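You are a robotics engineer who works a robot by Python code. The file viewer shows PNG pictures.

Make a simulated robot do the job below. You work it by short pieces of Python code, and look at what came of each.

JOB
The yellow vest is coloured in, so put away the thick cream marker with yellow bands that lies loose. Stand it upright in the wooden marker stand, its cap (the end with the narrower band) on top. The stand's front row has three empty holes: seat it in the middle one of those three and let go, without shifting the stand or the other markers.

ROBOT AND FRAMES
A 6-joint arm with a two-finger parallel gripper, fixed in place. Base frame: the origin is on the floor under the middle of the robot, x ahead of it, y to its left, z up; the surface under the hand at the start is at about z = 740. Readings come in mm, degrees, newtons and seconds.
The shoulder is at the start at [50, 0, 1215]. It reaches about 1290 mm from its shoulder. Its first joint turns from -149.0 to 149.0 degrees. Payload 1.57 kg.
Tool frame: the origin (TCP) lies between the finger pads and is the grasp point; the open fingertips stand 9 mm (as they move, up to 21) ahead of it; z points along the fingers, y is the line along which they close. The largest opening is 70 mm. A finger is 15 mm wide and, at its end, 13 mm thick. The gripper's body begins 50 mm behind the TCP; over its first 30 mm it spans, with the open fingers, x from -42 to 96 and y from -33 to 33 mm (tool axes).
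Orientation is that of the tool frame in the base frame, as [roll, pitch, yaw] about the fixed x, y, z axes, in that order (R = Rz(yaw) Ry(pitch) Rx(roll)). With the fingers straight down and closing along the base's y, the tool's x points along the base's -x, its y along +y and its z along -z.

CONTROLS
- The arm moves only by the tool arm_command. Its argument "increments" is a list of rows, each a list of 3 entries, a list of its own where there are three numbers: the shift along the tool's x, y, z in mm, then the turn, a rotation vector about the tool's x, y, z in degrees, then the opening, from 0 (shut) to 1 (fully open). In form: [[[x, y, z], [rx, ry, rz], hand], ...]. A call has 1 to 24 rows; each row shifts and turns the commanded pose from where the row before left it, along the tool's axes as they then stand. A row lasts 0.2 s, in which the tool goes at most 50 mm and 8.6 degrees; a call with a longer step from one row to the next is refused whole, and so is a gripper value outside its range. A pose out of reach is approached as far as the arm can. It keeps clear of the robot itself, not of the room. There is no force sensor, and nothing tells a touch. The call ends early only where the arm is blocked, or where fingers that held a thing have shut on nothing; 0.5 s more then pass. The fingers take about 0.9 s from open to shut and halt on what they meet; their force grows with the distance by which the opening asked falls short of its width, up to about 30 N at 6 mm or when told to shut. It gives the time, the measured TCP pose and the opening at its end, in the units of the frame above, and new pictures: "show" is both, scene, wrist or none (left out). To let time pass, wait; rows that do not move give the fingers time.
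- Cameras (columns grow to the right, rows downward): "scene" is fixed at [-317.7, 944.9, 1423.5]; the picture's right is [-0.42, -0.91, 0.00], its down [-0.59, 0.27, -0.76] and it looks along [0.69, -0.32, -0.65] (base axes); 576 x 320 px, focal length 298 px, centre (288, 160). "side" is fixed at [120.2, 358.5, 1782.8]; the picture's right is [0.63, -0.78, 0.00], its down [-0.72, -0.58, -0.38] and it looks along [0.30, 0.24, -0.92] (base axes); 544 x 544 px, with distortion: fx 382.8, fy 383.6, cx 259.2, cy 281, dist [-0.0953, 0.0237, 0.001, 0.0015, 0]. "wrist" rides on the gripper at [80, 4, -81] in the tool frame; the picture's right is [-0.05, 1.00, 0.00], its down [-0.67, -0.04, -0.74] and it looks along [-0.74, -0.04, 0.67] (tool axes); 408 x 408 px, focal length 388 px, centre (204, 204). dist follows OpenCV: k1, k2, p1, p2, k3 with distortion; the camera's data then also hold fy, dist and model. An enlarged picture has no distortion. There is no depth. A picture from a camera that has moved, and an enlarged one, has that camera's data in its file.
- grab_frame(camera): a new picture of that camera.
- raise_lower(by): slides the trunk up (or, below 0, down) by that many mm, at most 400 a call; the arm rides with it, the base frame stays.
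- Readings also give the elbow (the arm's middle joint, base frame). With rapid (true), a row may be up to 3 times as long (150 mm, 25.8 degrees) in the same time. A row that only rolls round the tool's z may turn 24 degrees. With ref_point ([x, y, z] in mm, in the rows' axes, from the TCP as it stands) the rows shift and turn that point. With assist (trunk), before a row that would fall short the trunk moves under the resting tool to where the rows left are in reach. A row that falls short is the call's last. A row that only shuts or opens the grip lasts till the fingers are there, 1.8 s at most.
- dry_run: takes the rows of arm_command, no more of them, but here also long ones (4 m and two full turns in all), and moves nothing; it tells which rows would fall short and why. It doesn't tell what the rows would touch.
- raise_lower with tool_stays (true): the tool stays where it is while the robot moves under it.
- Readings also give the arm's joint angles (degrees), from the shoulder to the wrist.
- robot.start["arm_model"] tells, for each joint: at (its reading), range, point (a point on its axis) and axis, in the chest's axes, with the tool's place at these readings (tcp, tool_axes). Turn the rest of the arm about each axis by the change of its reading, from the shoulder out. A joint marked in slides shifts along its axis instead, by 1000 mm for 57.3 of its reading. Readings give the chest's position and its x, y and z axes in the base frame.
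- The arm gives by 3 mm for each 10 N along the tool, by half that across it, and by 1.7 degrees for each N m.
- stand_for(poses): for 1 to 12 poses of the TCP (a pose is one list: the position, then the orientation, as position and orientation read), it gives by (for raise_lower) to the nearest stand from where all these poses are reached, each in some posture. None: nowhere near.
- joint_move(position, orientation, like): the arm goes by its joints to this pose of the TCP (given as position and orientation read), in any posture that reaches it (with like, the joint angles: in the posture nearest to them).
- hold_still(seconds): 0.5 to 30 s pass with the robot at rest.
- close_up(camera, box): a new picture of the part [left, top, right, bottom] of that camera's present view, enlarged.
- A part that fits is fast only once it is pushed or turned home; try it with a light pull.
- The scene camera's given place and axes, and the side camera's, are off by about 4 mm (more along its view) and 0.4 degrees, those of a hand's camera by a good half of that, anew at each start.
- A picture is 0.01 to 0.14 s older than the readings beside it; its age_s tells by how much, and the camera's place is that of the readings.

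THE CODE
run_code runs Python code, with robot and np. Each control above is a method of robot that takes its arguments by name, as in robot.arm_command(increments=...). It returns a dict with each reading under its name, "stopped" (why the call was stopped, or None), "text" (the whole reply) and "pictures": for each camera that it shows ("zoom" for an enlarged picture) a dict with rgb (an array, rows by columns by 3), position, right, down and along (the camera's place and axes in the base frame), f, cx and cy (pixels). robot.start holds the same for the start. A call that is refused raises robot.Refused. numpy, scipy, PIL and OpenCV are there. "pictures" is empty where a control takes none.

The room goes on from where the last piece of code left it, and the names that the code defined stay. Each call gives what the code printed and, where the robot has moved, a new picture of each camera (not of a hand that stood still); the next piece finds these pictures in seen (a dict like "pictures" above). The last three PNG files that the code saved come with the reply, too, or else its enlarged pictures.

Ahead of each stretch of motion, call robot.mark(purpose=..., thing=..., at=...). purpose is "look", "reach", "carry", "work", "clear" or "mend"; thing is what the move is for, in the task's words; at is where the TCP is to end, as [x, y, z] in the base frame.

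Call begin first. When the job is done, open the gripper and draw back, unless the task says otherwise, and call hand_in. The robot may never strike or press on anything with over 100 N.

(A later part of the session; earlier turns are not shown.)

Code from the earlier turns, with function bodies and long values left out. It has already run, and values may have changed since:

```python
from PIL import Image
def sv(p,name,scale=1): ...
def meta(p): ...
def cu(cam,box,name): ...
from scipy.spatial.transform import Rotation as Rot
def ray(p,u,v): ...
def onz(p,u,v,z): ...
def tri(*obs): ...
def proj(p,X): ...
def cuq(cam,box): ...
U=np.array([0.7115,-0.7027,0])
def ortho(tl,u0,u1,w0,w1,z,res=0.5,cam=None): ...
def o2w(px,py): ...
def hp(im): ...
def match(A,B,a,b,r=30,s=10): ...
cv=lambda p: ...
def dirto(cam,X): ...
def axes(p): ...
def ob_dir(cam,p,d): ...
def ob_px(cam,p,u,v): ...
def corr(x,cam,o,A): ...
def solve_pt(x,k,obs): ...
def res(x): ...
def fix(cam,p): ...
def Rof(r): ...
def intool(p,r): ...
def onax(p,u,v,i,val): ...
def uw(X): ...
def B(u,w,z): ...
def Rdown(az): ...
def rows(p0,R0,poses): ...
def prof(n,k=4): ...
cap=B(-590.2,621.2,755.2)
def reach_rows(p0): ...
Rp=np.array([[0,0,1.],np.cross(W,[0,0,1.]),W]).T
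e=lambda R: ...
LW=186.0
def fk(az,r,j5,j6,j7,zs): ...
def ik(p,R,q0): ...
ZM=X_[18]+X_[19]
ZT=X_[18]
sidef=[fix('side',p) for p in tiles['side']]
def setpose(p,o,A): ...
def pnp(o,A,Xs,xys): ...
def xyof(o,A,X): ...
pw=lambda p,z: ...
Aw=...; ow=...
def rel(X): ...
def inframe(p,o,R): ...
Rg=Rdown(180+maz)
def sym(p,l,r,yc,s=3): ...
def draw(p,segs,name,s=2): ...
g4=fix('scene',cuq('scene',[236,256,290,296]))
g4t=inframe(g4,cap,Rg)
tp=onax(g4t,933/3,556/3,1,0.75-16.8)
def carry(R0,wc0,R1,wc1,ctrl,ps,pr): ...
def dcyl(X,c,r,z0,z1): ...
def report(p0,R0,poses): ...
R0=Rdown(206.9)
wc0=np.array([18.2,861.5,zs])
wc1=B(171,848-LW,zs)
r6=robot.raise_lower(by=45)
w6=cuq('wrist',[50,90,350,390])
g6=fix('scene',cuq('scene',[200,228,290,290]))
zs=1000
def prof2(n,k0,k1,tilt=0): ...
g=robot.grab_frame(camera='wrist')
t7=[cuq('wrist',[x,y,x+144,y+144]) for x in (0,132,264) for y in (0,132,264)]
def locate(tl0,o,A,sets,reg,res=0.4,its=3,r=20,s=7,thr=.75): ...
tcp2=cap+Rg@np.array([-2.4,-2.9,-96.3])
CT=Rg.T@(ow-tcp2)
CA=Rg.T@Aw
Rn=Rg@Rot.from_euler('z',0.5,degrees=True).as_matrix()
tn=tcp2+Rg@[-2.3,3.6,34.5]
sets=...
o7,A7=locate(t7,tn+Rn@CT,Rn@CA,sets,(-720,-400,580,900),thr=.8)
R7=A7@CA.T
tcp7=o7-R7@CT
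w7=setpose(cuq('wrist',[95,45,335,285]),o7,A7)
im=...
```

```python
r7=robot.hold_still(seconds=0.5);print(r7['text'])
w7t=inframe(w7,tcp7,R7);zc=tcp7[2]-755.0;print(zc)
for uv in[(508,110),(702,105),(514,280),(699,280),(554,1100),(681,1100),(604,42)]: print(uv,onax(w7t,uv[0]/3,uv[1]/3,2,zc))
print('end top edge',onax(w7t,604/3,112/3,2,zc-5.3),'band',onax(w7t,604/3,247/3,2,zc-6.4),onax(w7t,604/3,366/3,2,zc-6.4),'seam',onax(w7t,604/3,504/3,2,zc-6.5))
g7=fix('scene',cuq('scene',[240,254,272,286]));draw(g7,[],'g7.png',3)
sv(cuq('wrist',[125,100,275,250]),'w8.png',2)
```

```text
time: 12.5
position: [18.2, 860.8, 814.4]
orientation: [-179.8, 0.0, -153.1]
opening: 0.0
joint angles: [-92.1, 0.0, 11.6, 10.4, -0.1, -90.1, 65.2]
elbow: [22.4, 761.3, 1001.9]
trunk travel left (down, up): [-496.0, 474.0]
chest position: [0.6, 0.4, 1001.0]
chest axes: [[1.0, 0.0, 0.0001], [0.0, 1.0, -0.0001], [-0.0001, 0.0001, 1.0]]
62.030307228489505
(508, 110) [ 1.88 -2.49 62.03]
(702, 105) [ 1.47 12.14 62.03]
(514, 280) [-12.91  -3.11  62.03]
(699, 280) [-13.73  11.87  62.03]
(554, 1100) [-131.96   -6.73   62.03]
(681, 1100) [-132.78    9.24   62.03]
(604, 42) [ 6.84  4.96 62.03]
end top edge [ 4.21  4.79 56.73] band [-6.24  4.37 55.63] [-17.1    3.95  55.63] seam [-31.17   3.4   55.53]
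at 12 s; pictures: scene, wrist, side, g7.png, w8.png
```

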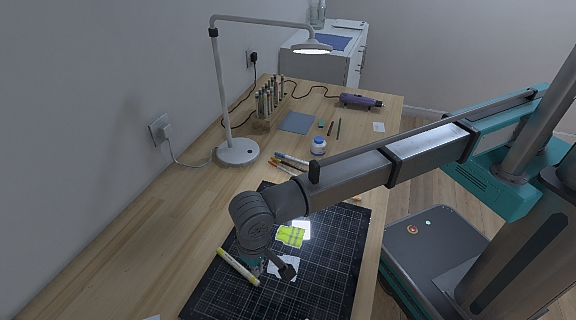

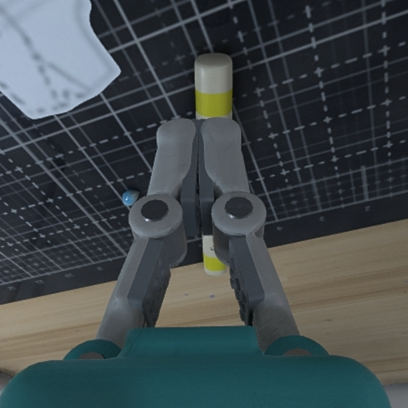

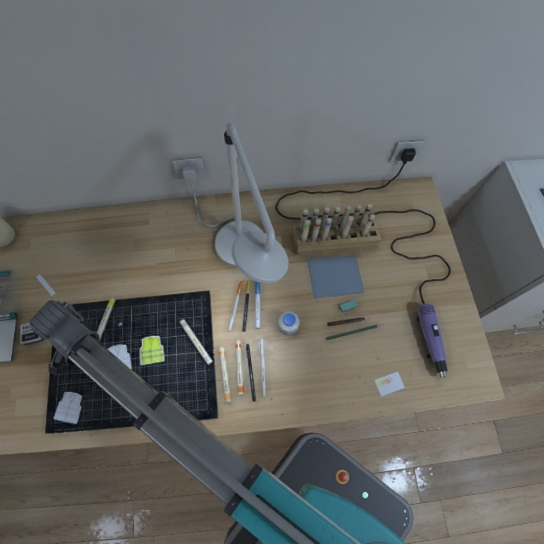

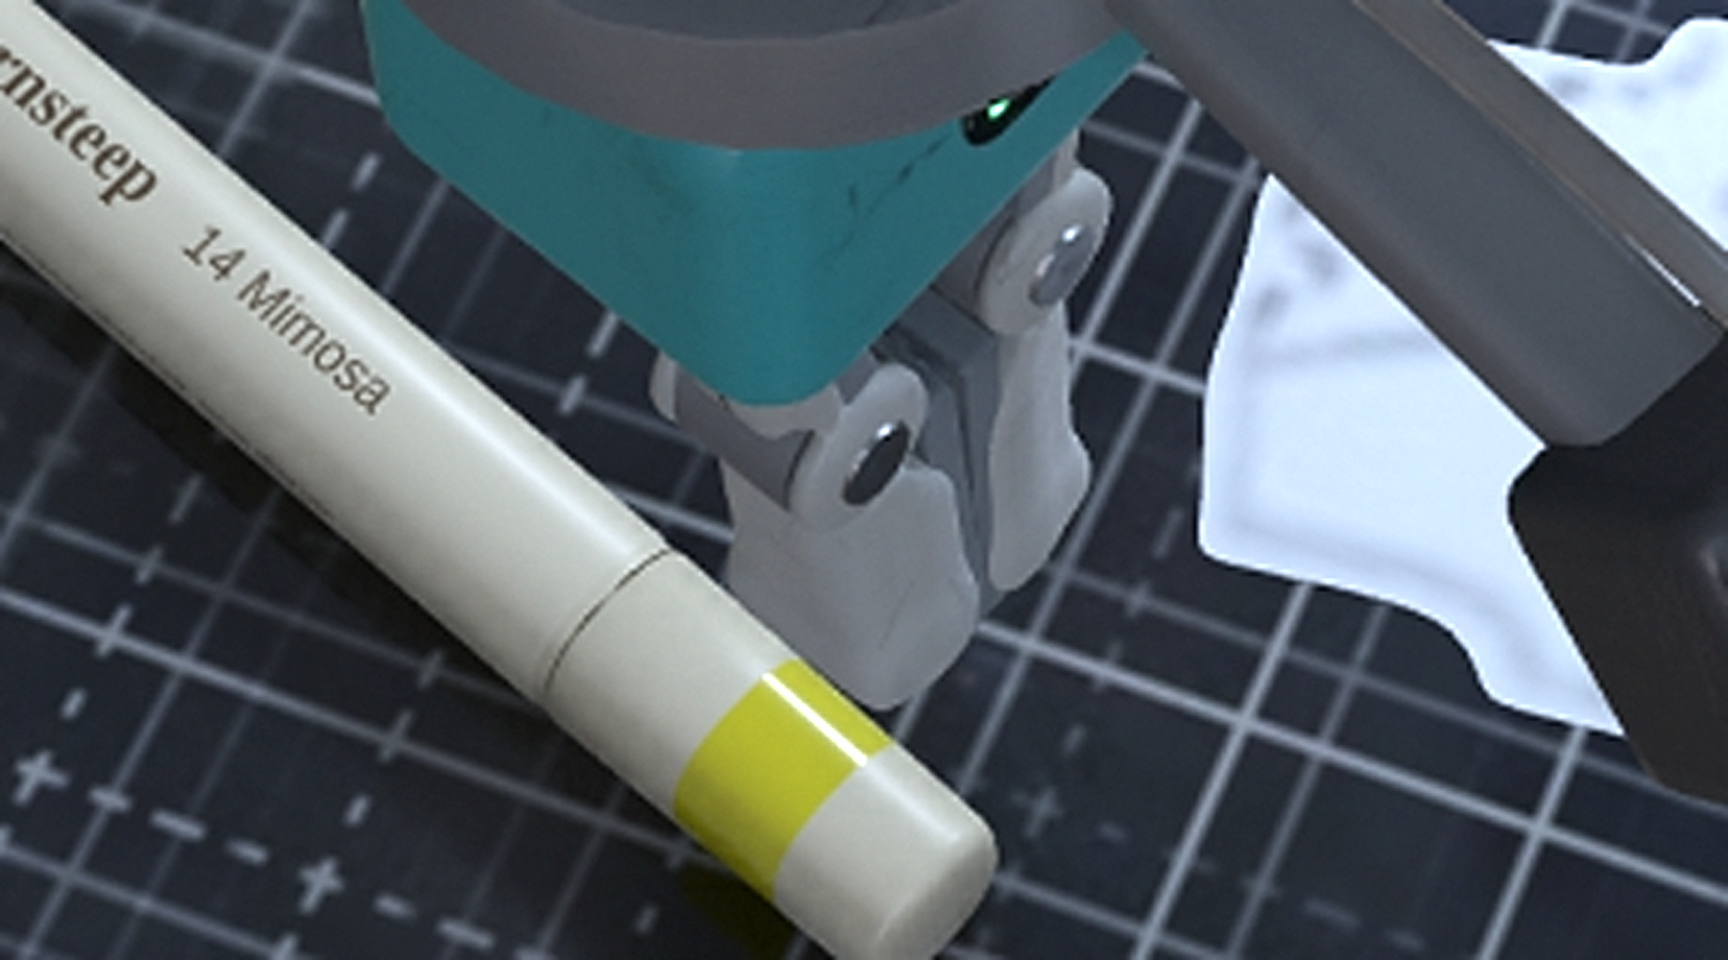

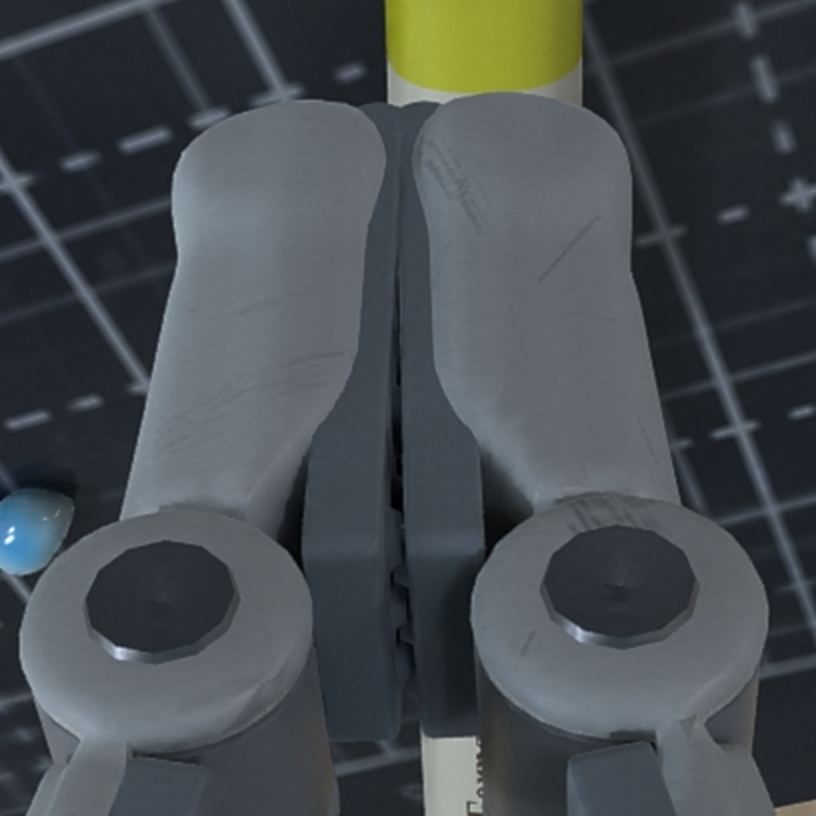

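```python
pg=np.array(r7['position'])+Rof(r7)@np.array([-10.5,4.45,48])
robot.mark(purpose='mend',thing='thick cream marker with yellow bands',at=[float(v) for v in pg])
r8=robot.arm_command(increments=[[[-3.5,1.45,0],[0,0,0.5],0.46],[[-3.5,1.52,0],[0,0,0.5],0.46],[[-3.5,1.56,0],[0,0,0.5],0.46]]);print(r8['text'])
if r8['opening']>29:
    r9=robot.raise_lower(by=-48);print(r9['text'])
    t9=[cuq('wrist',[x,y,x+144,y+144]) for x in (0,132,264) for y in (0,132,264)]
    Rn=R7@Rot.from_euler('z',1.5,degrees=True).as_matrix();tn=tcp7+R7@[-10.5,4.45,48]
    o9,A9=locate(t9,tn+Rn@CT,Rn@CA,sets,(-720,-400,580,900),thr=.8)
    R9=A9@CA.T;tcp9=o9-R9@CT;print('tcp',tcp9,R7.T@(tcp9-tcp7),np.degrees(Rot.from_matrix(R7.T@R9).as_rotvec()),'tips above mat',tcp9[2]-20.5-ZM)
    w9=cuq('wrist',[50,90,350,390]);draw(w9,[],'w9.png',3)
    g9=fix('scene',cuq('scene',[232,256,286,296]));draw(g9,[],'g9.png',3)
```

```text
time: 13.4
position: [27.0, 870.8, 814.9]
orientation: [-179.8, 0.0, -154.7]
opening: 32.2
joint angles: [-91.6, 0.0, 11.8, 10.6, -0.1, -90.2, 66.1]
elbow: [27.7, 771.9, 1002.2]
joints allow a turn about the tool's z of: [100.0, -230.0]
trunk travel left (down, up): [-496.0, 474.0]
chest position: [0.6, 0.4, 1001.0]
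chest axes: [[1.0, 0.0, 0.0001], [0.0, 1.0, -0.0001], [-0.0001, 0.0001, 1.0]]
time: 14.6
position: [27.1, 870.2, 766.5]
orientation: [-179.8, 0.0, -154.7]
opening: 32.2
joint angles: [-91.6, 0.0, 11.8, 10.6, -0.1, -90.2, 66.2]
elbow: [29.7, 771.7, 952.7]
trunk travel left (down, up): [-448.0, 522.0]
chest position: [-0.0, 1.3, 953.5]
chest axes: [[1.0, 0.0, 0.0001], [0.0, 1.0, 0.0], [-0.0001, 0.0, 1.0]]
pnp [ 0.64 -0.36  0.57] [ 0.15 -0.02 -0.06] rms 0.44837659278367714 34
pnp [-0.04  0.   -0.08] [-0.03 -0.    0.01] rms 0.46847918258925225 34
pnp [-0. -0. -0.] [-0.  0.  0.] rms 0.4657582306470977 34
tcp [ 28.63 867.44 769.33] [-10.7    3.82  47.69] [0.05 0.12 1.48] tips above mat 0.46531465178986764
at 15 s; pictures: scene, wrist, side, w9.png, g9.png
```

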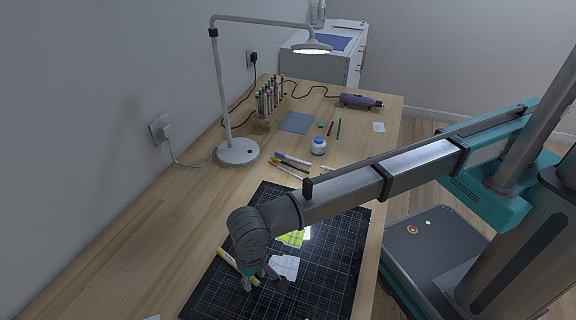

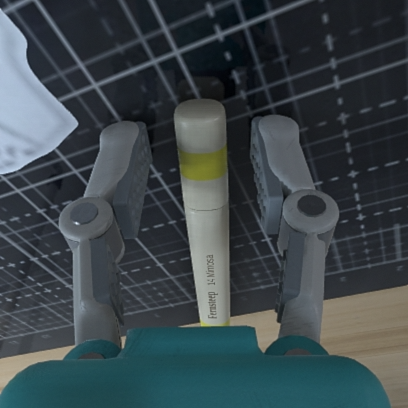

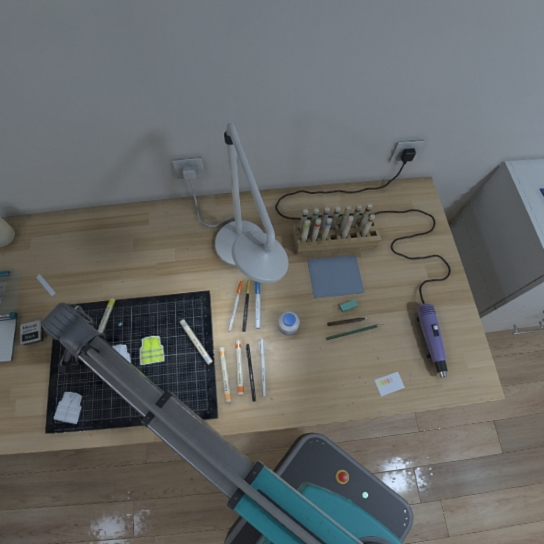

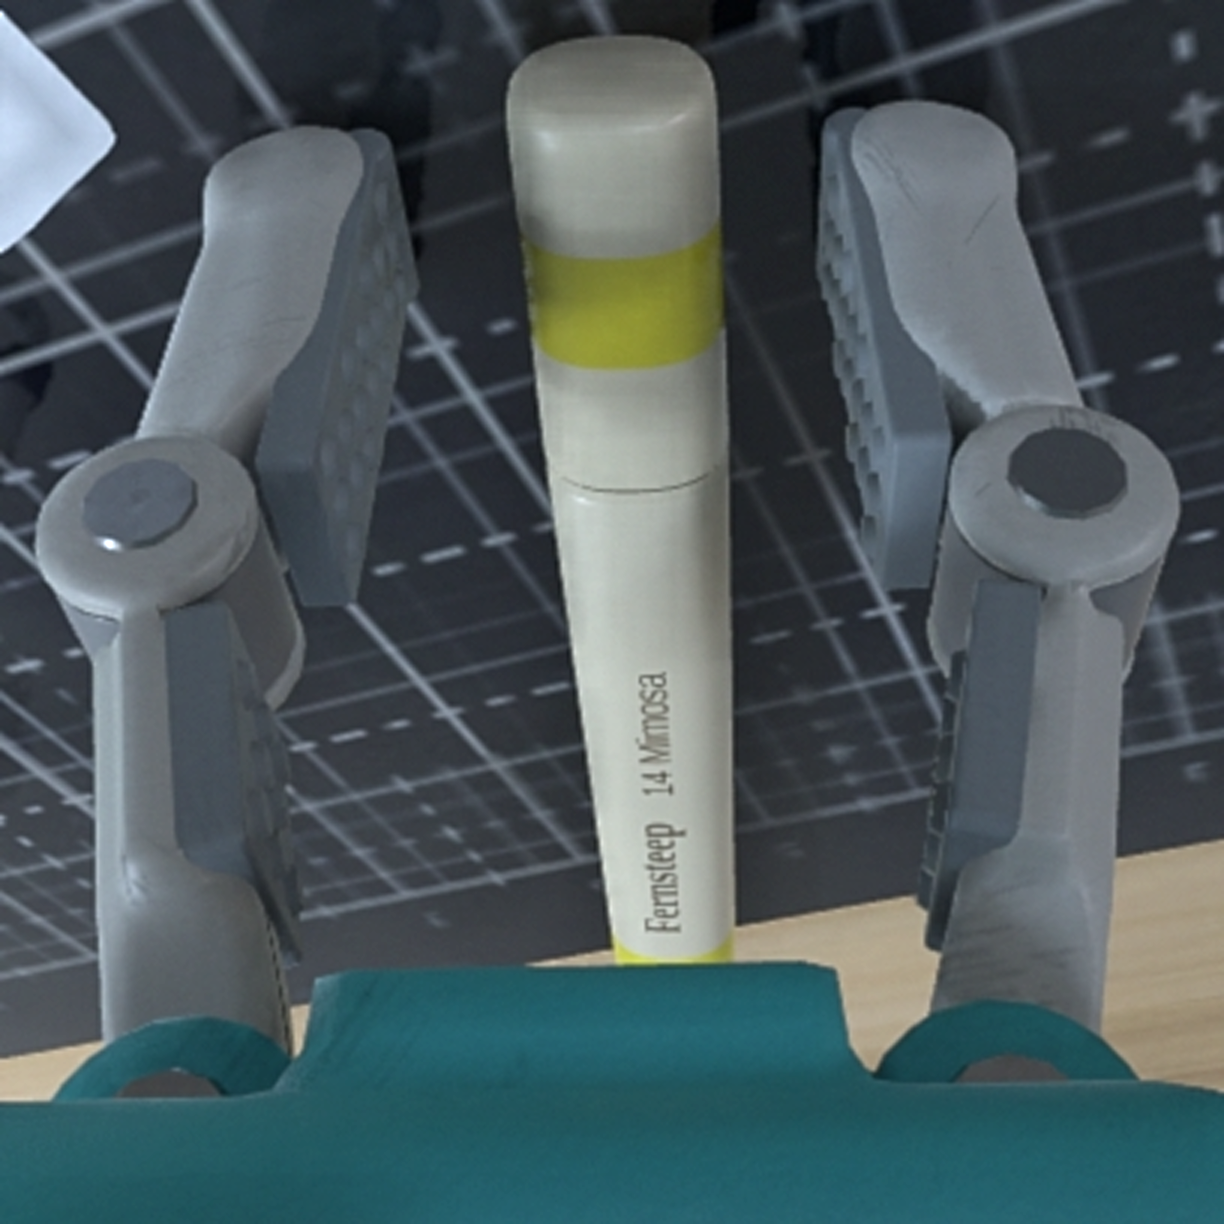

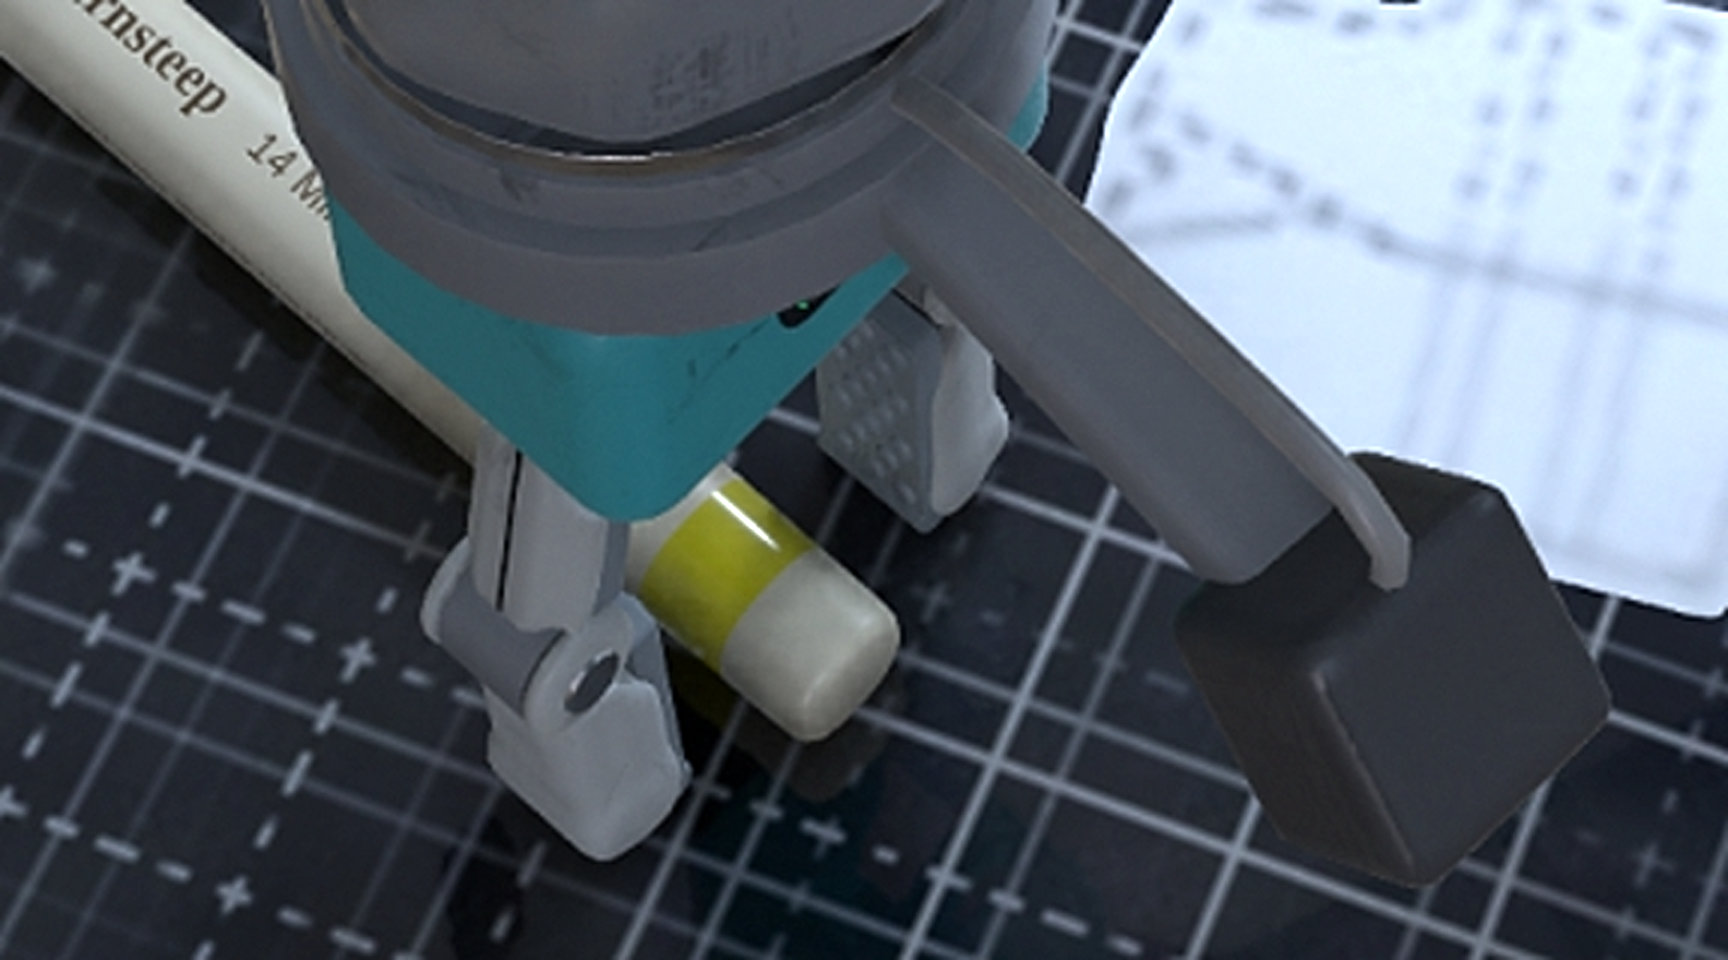

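```python
r10=robot.arm_command(increments=[[[0,0,0],[0,0,0],0]]);print(r10['text'])
w10=cuq('wrist',[50,90,350,390]);draw(w10,[],'w10.png',3)
```

```text
time: 15.5
position: [26.7, 870.4, 766.9]
orientation: [180.0, 0.1, -154.6]
opening: 14.5
joint angles: [-91.6, 0.0, 11.8, 10.6, 0.0, -90.0, 66.1]
elbow: [29.7, 771.7, 952.7]
joints allow a turn about the tool's z of: [100.0, -230.0]
trunk travel left (down, up): [-448.0, 522.0]
chest position: [-0.0, 1.0, 953.6]
chest axes: [[1.0, 0.0, 0.0001], [0.0, 1.0, 0.0004], [-0.0001, -0.0004, 1.0]]
at 16 s; pictures: scene, wrist, side, w10.png
```

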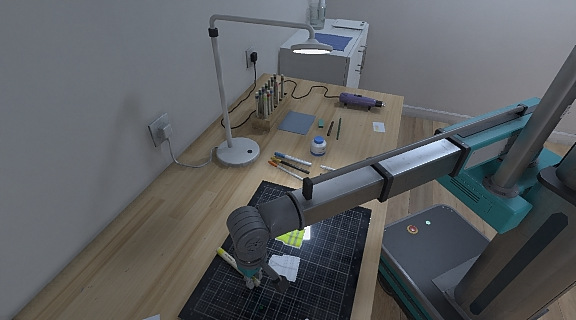

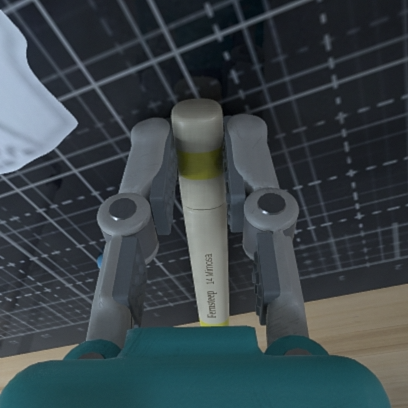

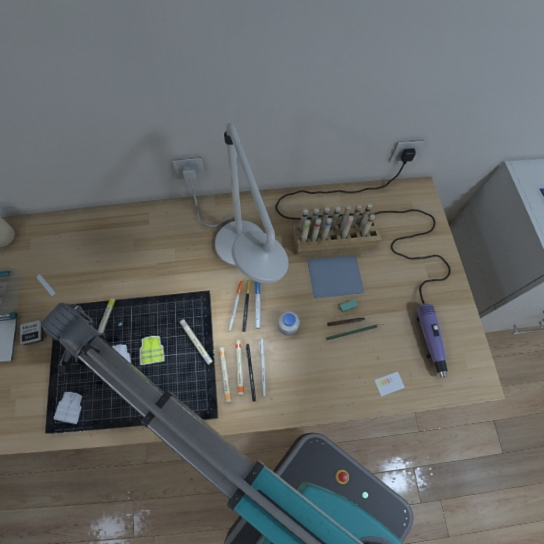

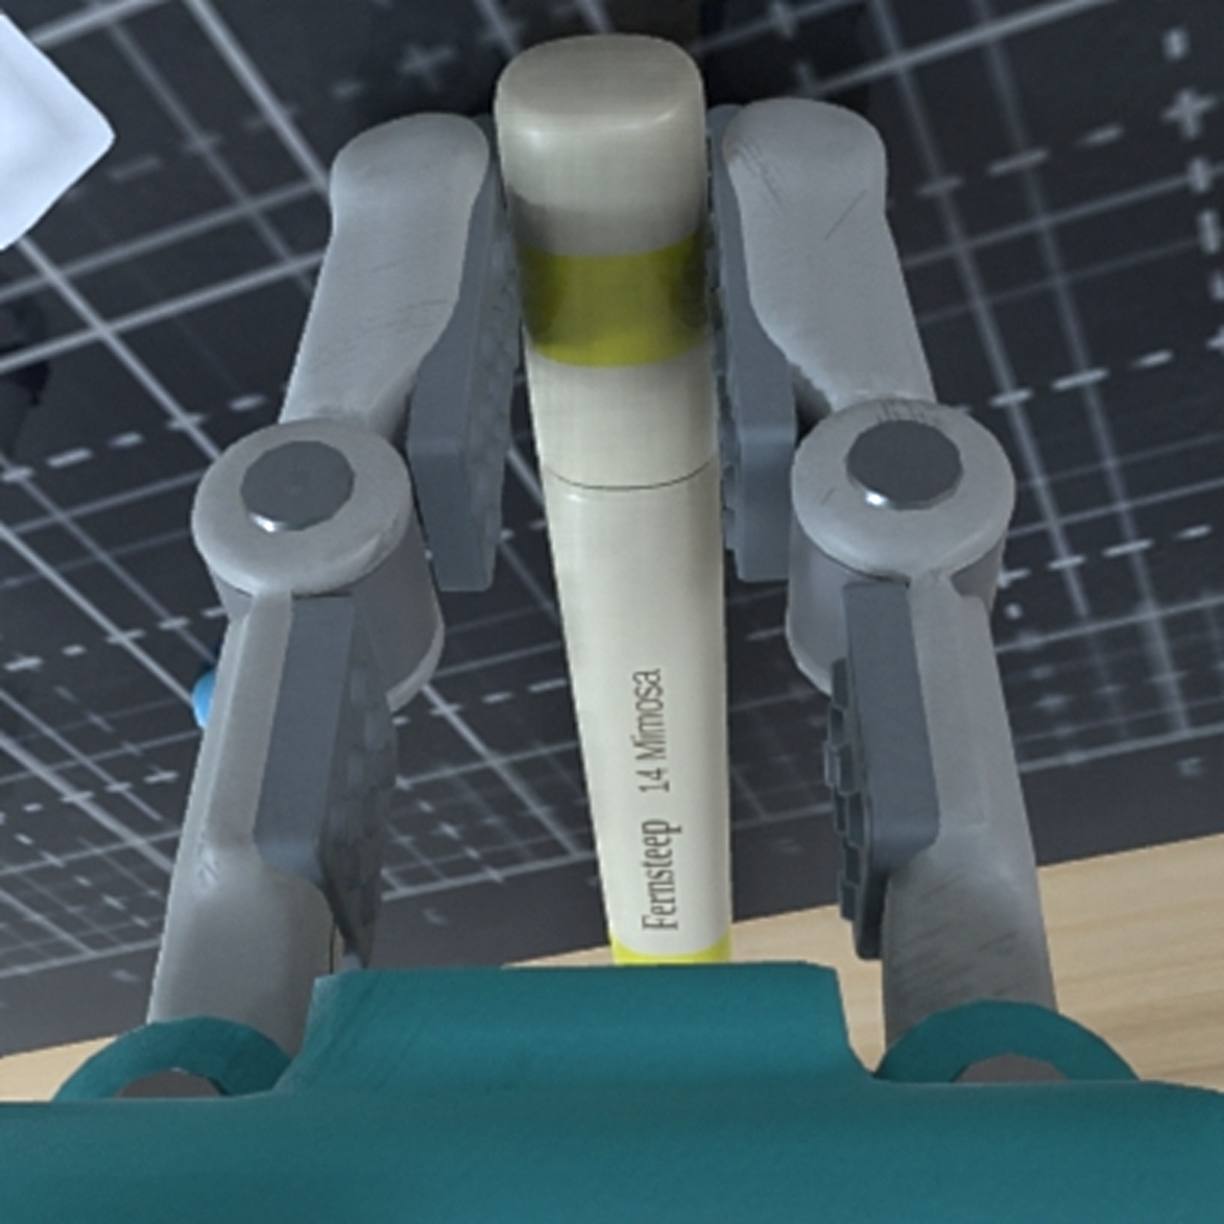

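```python
robot.mark(purpose='carry',thing='thick cream marker with yellow bands',at=[float(v) for v in B(171,850,880)])
r11=robot.raise_lower(by=48);print(r11['text'])
w11=cuq('wrist',[50,90,350,390]);draw(w11,[],'w11.png',3)
g11=fix('scene',cuq('scene',[200,222,290,290]));draw(g11,[],'g11.png',2)
```

```text
time: 16.7
position: [26.0, 870.5, 815.1]
orientation: [180.0, 0.1, -154.6]
opening: 14.5
joint angles: [-91.6, 0.0, 11.8, 10.6, 0.0, -90.0, 66.2]
elbow: [30.1, 771.5, 1001.8]
trunk travel left (down, up): [-496.0, 474.0]
chest position: [-0.5, -0.7, 1000.3]
chest axes: [[1.0, 0.0, 0.0001], [0.0, 1.0, -0.0001], [-0.0001, 0.0001, 1.0]]
at 17 s; pictures: scene, wrist, side, w11.png, g11.png
```

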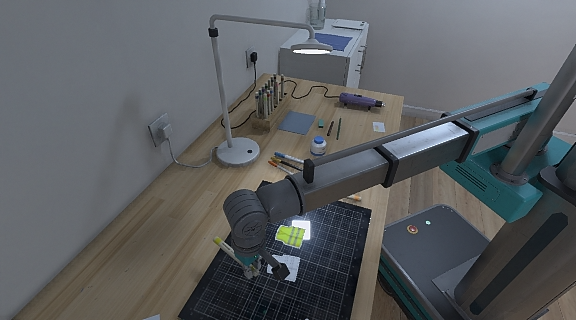

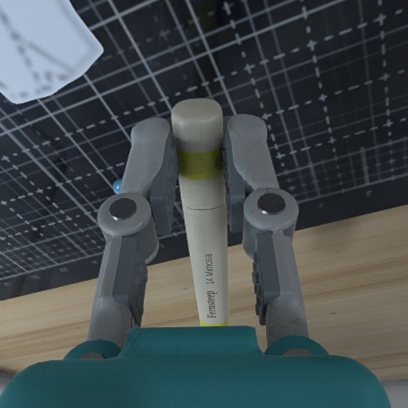

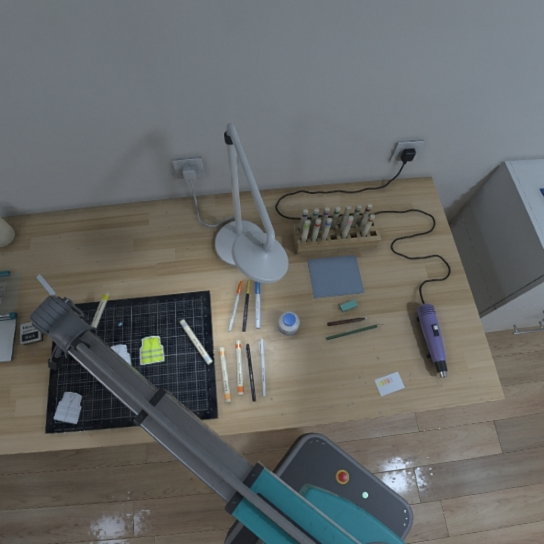

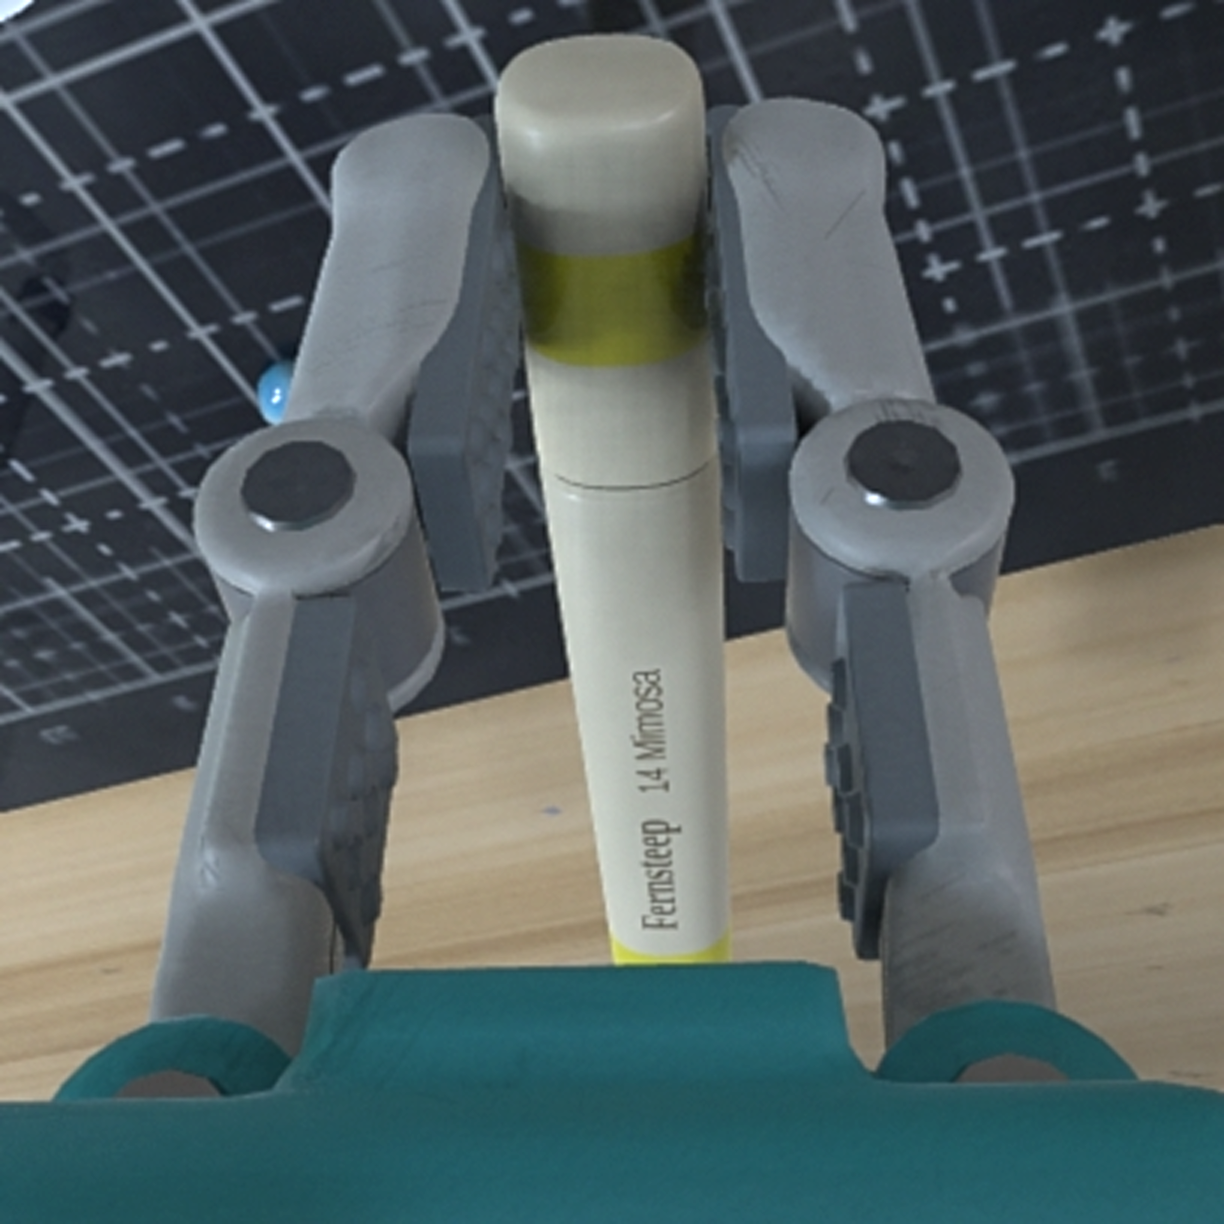

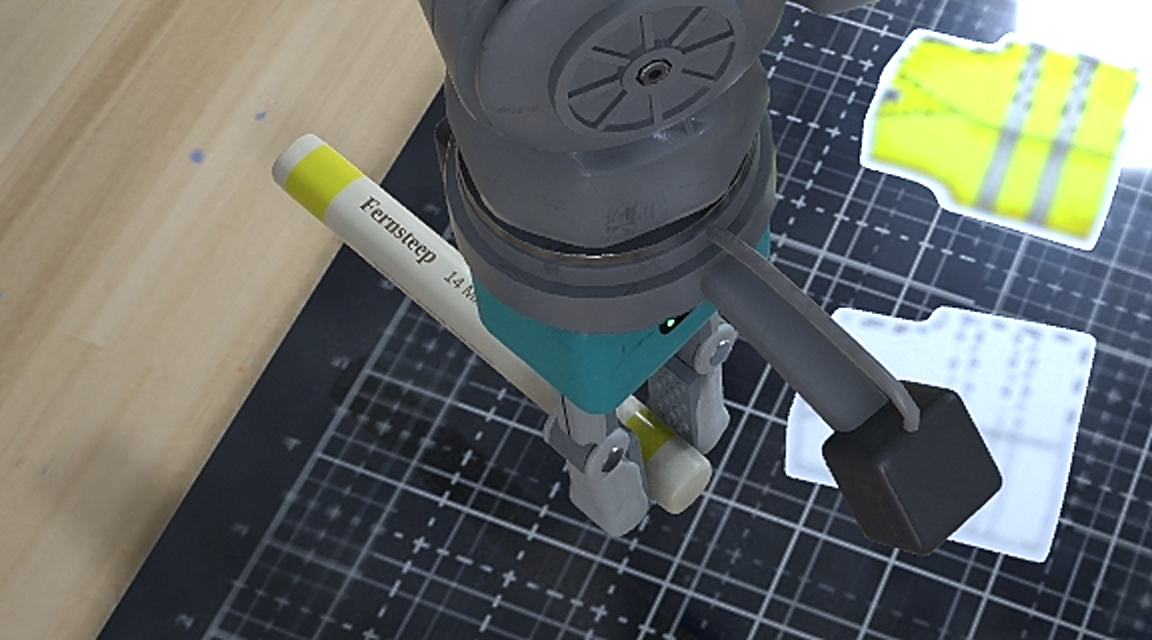

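```python
R0=Rdown(205.4);zs=1000.8;wc0=np.array([26.7,870.4,zs]);p0=wc0+LW*R0[:,2]
Rp2=Rot.from_euler('z',-0.1,degrees=True).as_matrix()@Rot.from_rotvec(np.radians(1.8)*U).as_matrix()@Rp;print(uw(Rp2[:,0]),uw(Rp2[:,2]))
wc1=B(169.2,848.2,0)-LW*Rp2[:,2];wc1[2]=zs
poses=carry(R0,wc0,Rp2,wc1,[(-250,565),(175,490)],prof2(24,2.5,3.6,.62),prof2(24,3,4.6))
report(p0,R0,poses)
rc=rows(p0,R0,poses);print(robot.dry_run(increments=rc)['text'])
```

```text
[-0.   -0.03  1.  ] [0.   1.   0.03]
[ 91. 858.   1. -89.  67.] tcp [-583.  636.  815.] tail [-532.  769.  797.] lamp 357 bottle 458  step 10 1.9
[ 90. 830.   3. -86.  69.] tcp [-561.  632.  815.] tail [-504.  762.  796.] lamp 326 bottle 429  step 23 4.6
[ 88. 791.   5. -82.  72.] tcp [-530.  627.  818.] tail [-463.  752.  795.] lamp 283 bottle 387  step 31 7.3
[ 86. 754.   8. -77.  74.] tcp [-501.  625.  822.] tail [-425.  744.  794.] lamp 242 bottle 348  step 29 8.1
[ 83. 718.  12. -72.  77.] tcp [-472.  625.  828.] tail [-388.  736.  794.] lamp 203 bottle 310  step 30 8.1
[ 81. 686.  15. -67.  79.] tcp [-442.  627.  835.] tail [-351.  730.  794.] lamp 168 bottle 274  step 31 8.1
[ 78. 655.  18. -62.  81.] tcp [-411.  630.  844.] tail [-315.  726.  796.] lamp 136 bottle 238  step 32 8.1
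[ 75. 628.  22. -58.  82.] tcp [-379.  636.  855.] tail [-279.  722.  798.] lamp 110 bottle 204  step 34 8.1
[ 72. 603.  26. -53.  83.] tcp [-346.  642.  867.] tail [-244.  720.  801.] lamp 90 bottle 171  step 36 8.1
[ 69. 581.  30. -49.  84.] tcp [-311.  650.  879.] tail [-209.  720.  805.] lamp 77 bottle 139  step 38 8.1
[ 65. 562.  35. -46.  84.] tcp [-274.  659.  892.] tail [-174.  720.  809.] lamp 70 bottle 111  step 40 8.1
[ 62. 547.  41. -42.  83.] tcp [-236.  669.  906.] tail [-139.  722.  814.] lamp 69 bottle 86  step 42 8.1
[ 58. 536.  46. -39.  83.] tcp [-196.  680.  919.] tail [-104.  725.  819.] lamp 73 bottle 69  step 44 8.1
[ 54. 528.  53. -37.  82.] tcp [-155.  691.  933.] tail [-69. 730. 824.] lamp 66 bottle 64  step 45 8.1
[ 50. 524.  59. -34.  81.] tcp [-112.  703.  946.] tail [-34. 736. 830.] lamp 54 bottle 73  step 47 8.1
[ 46. 525.  65. -32.  81.] tcp [-67. 716. 959.] tail [  1. 743. 835.] lamp 43 bottle 92  step 48 8.1
[ 43. 530.  71. -30.  81.] tcp [-22. 729. 970.] tail [ 36. 753. 841.] lamp 48 bottle 119  step 49 8.1
[ 39. 540.  76. -28.  81.] tcp [ 23. 744. 981.] tail [ 71. 765. 846.] lamp 77 bottle 151  step 49 8.1
[ 37. 555.  82. -25.  81.] tcp [ 68. 762. 990.] tail [104. 781. 851.] lamp 117 bottle 182  step 49 8.1
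[ 34. 576.  87. -22.  82.] tcp [110. 783. 997.] tail [133. 802. 856.] lamp 158 bottle 198  step 48 8.1
[ 33. 602.  91. -18.  83.] tcp [ 142.  809. 1002.] tail [155. 828. 860.] lamp 193 bottle 209  step 41 6.5
[ 33. 624.  95. -15.  83.] tcp [ 158.  830. 1005.] tail [165. 850. 862.] lamp 202 bottle 213  step 27 4.7
[ 33. 636.  97. -13.  82.] tcp [ 166.  843. 1006.] tail [168. 864. 864.] lamp 202 bottle 215  step 15 3.0
[ 33. 641.  99. -12.  82.] tcp [ 169.  848. 1007.] tail [169. 870. 864.] lamp 202 bottle 215  step 6 1.2
every row is in reach
at 17 s; pictures: scene, wrist, side
```

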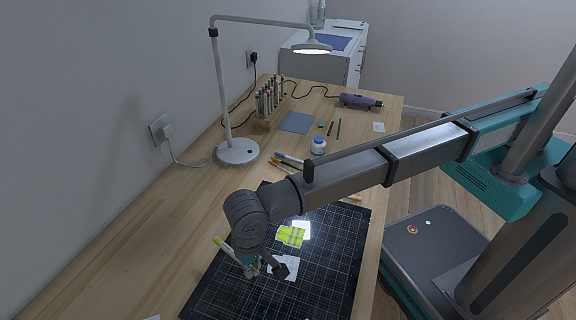

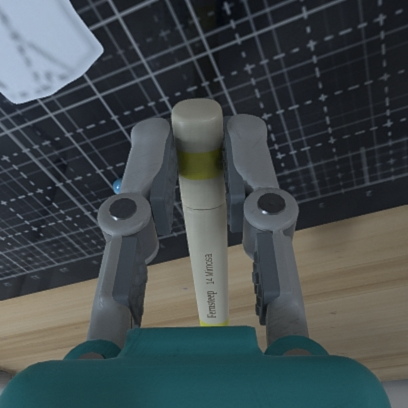

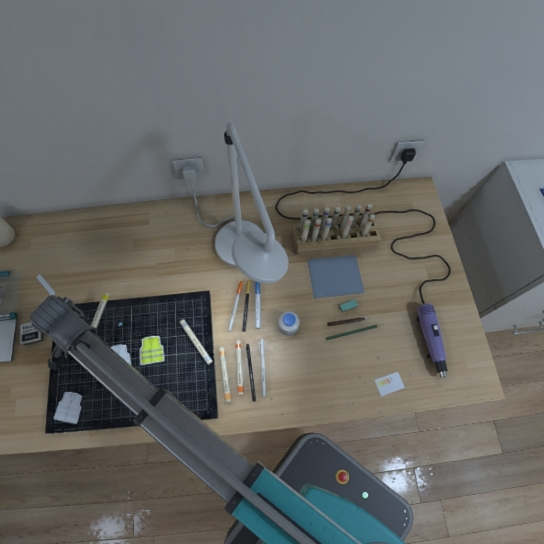

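```python
robot.mark(purpose='carry',thing='thick cream marker with yellow bands',at=[float(v) for v in B(169.2,848.2,879)])
r12=robot.arm_command(increments=rc);print(r12['text']);print(uw(np.array(r12['position'])),np.degrees(Rot.from_matrix(Rp2.T@Rof(r12)).as_rotvec()))
t12=[cuq('wrist',[x,y,x+144,y+144]) for x in (0,132,264) for y in (0,132,264)]
w12=robot.grab_frame(camera='wrist')['pictures']['wrist'];draw(w12,[],'w12.png',3)
s12=fix('side',cuq('side',[320,165,410,255]));draw(s12,[],'s12.png',2)
c12=fix('scene',cuq('scene',[245,42,315,118]));draw(c12,[],'c12.png',3)
```

```text
time: 21.8
position: [716.8, 482.4, 1005.6]
orientation: [-3.2, -88.2, -131.9]
opening: 14.5
joint angles: [-33.3, 0.0, 5.0, 4.1, 98.7, -11.9, 81.5]
elbow: [500.5, 295.6, 1000.5]
joints allow a turn about the tool's z of: [90.0, -250.0]
trunk travel left (down, up): [-496.0, 474.0]
chest position: [-0.3, -0.8, 1000.3]
chest axes: [[1.0, 0.0, -0.0001], [0.0, 1.0, 0.0], [0.0001, 0.0, 1.0]]
[ 171.02  846.92 1005.6 ] [-0.36 -0.    0.09]
at 22 s; pictures: scene, wrist, side, w12.png, s12.png, c12.png
```

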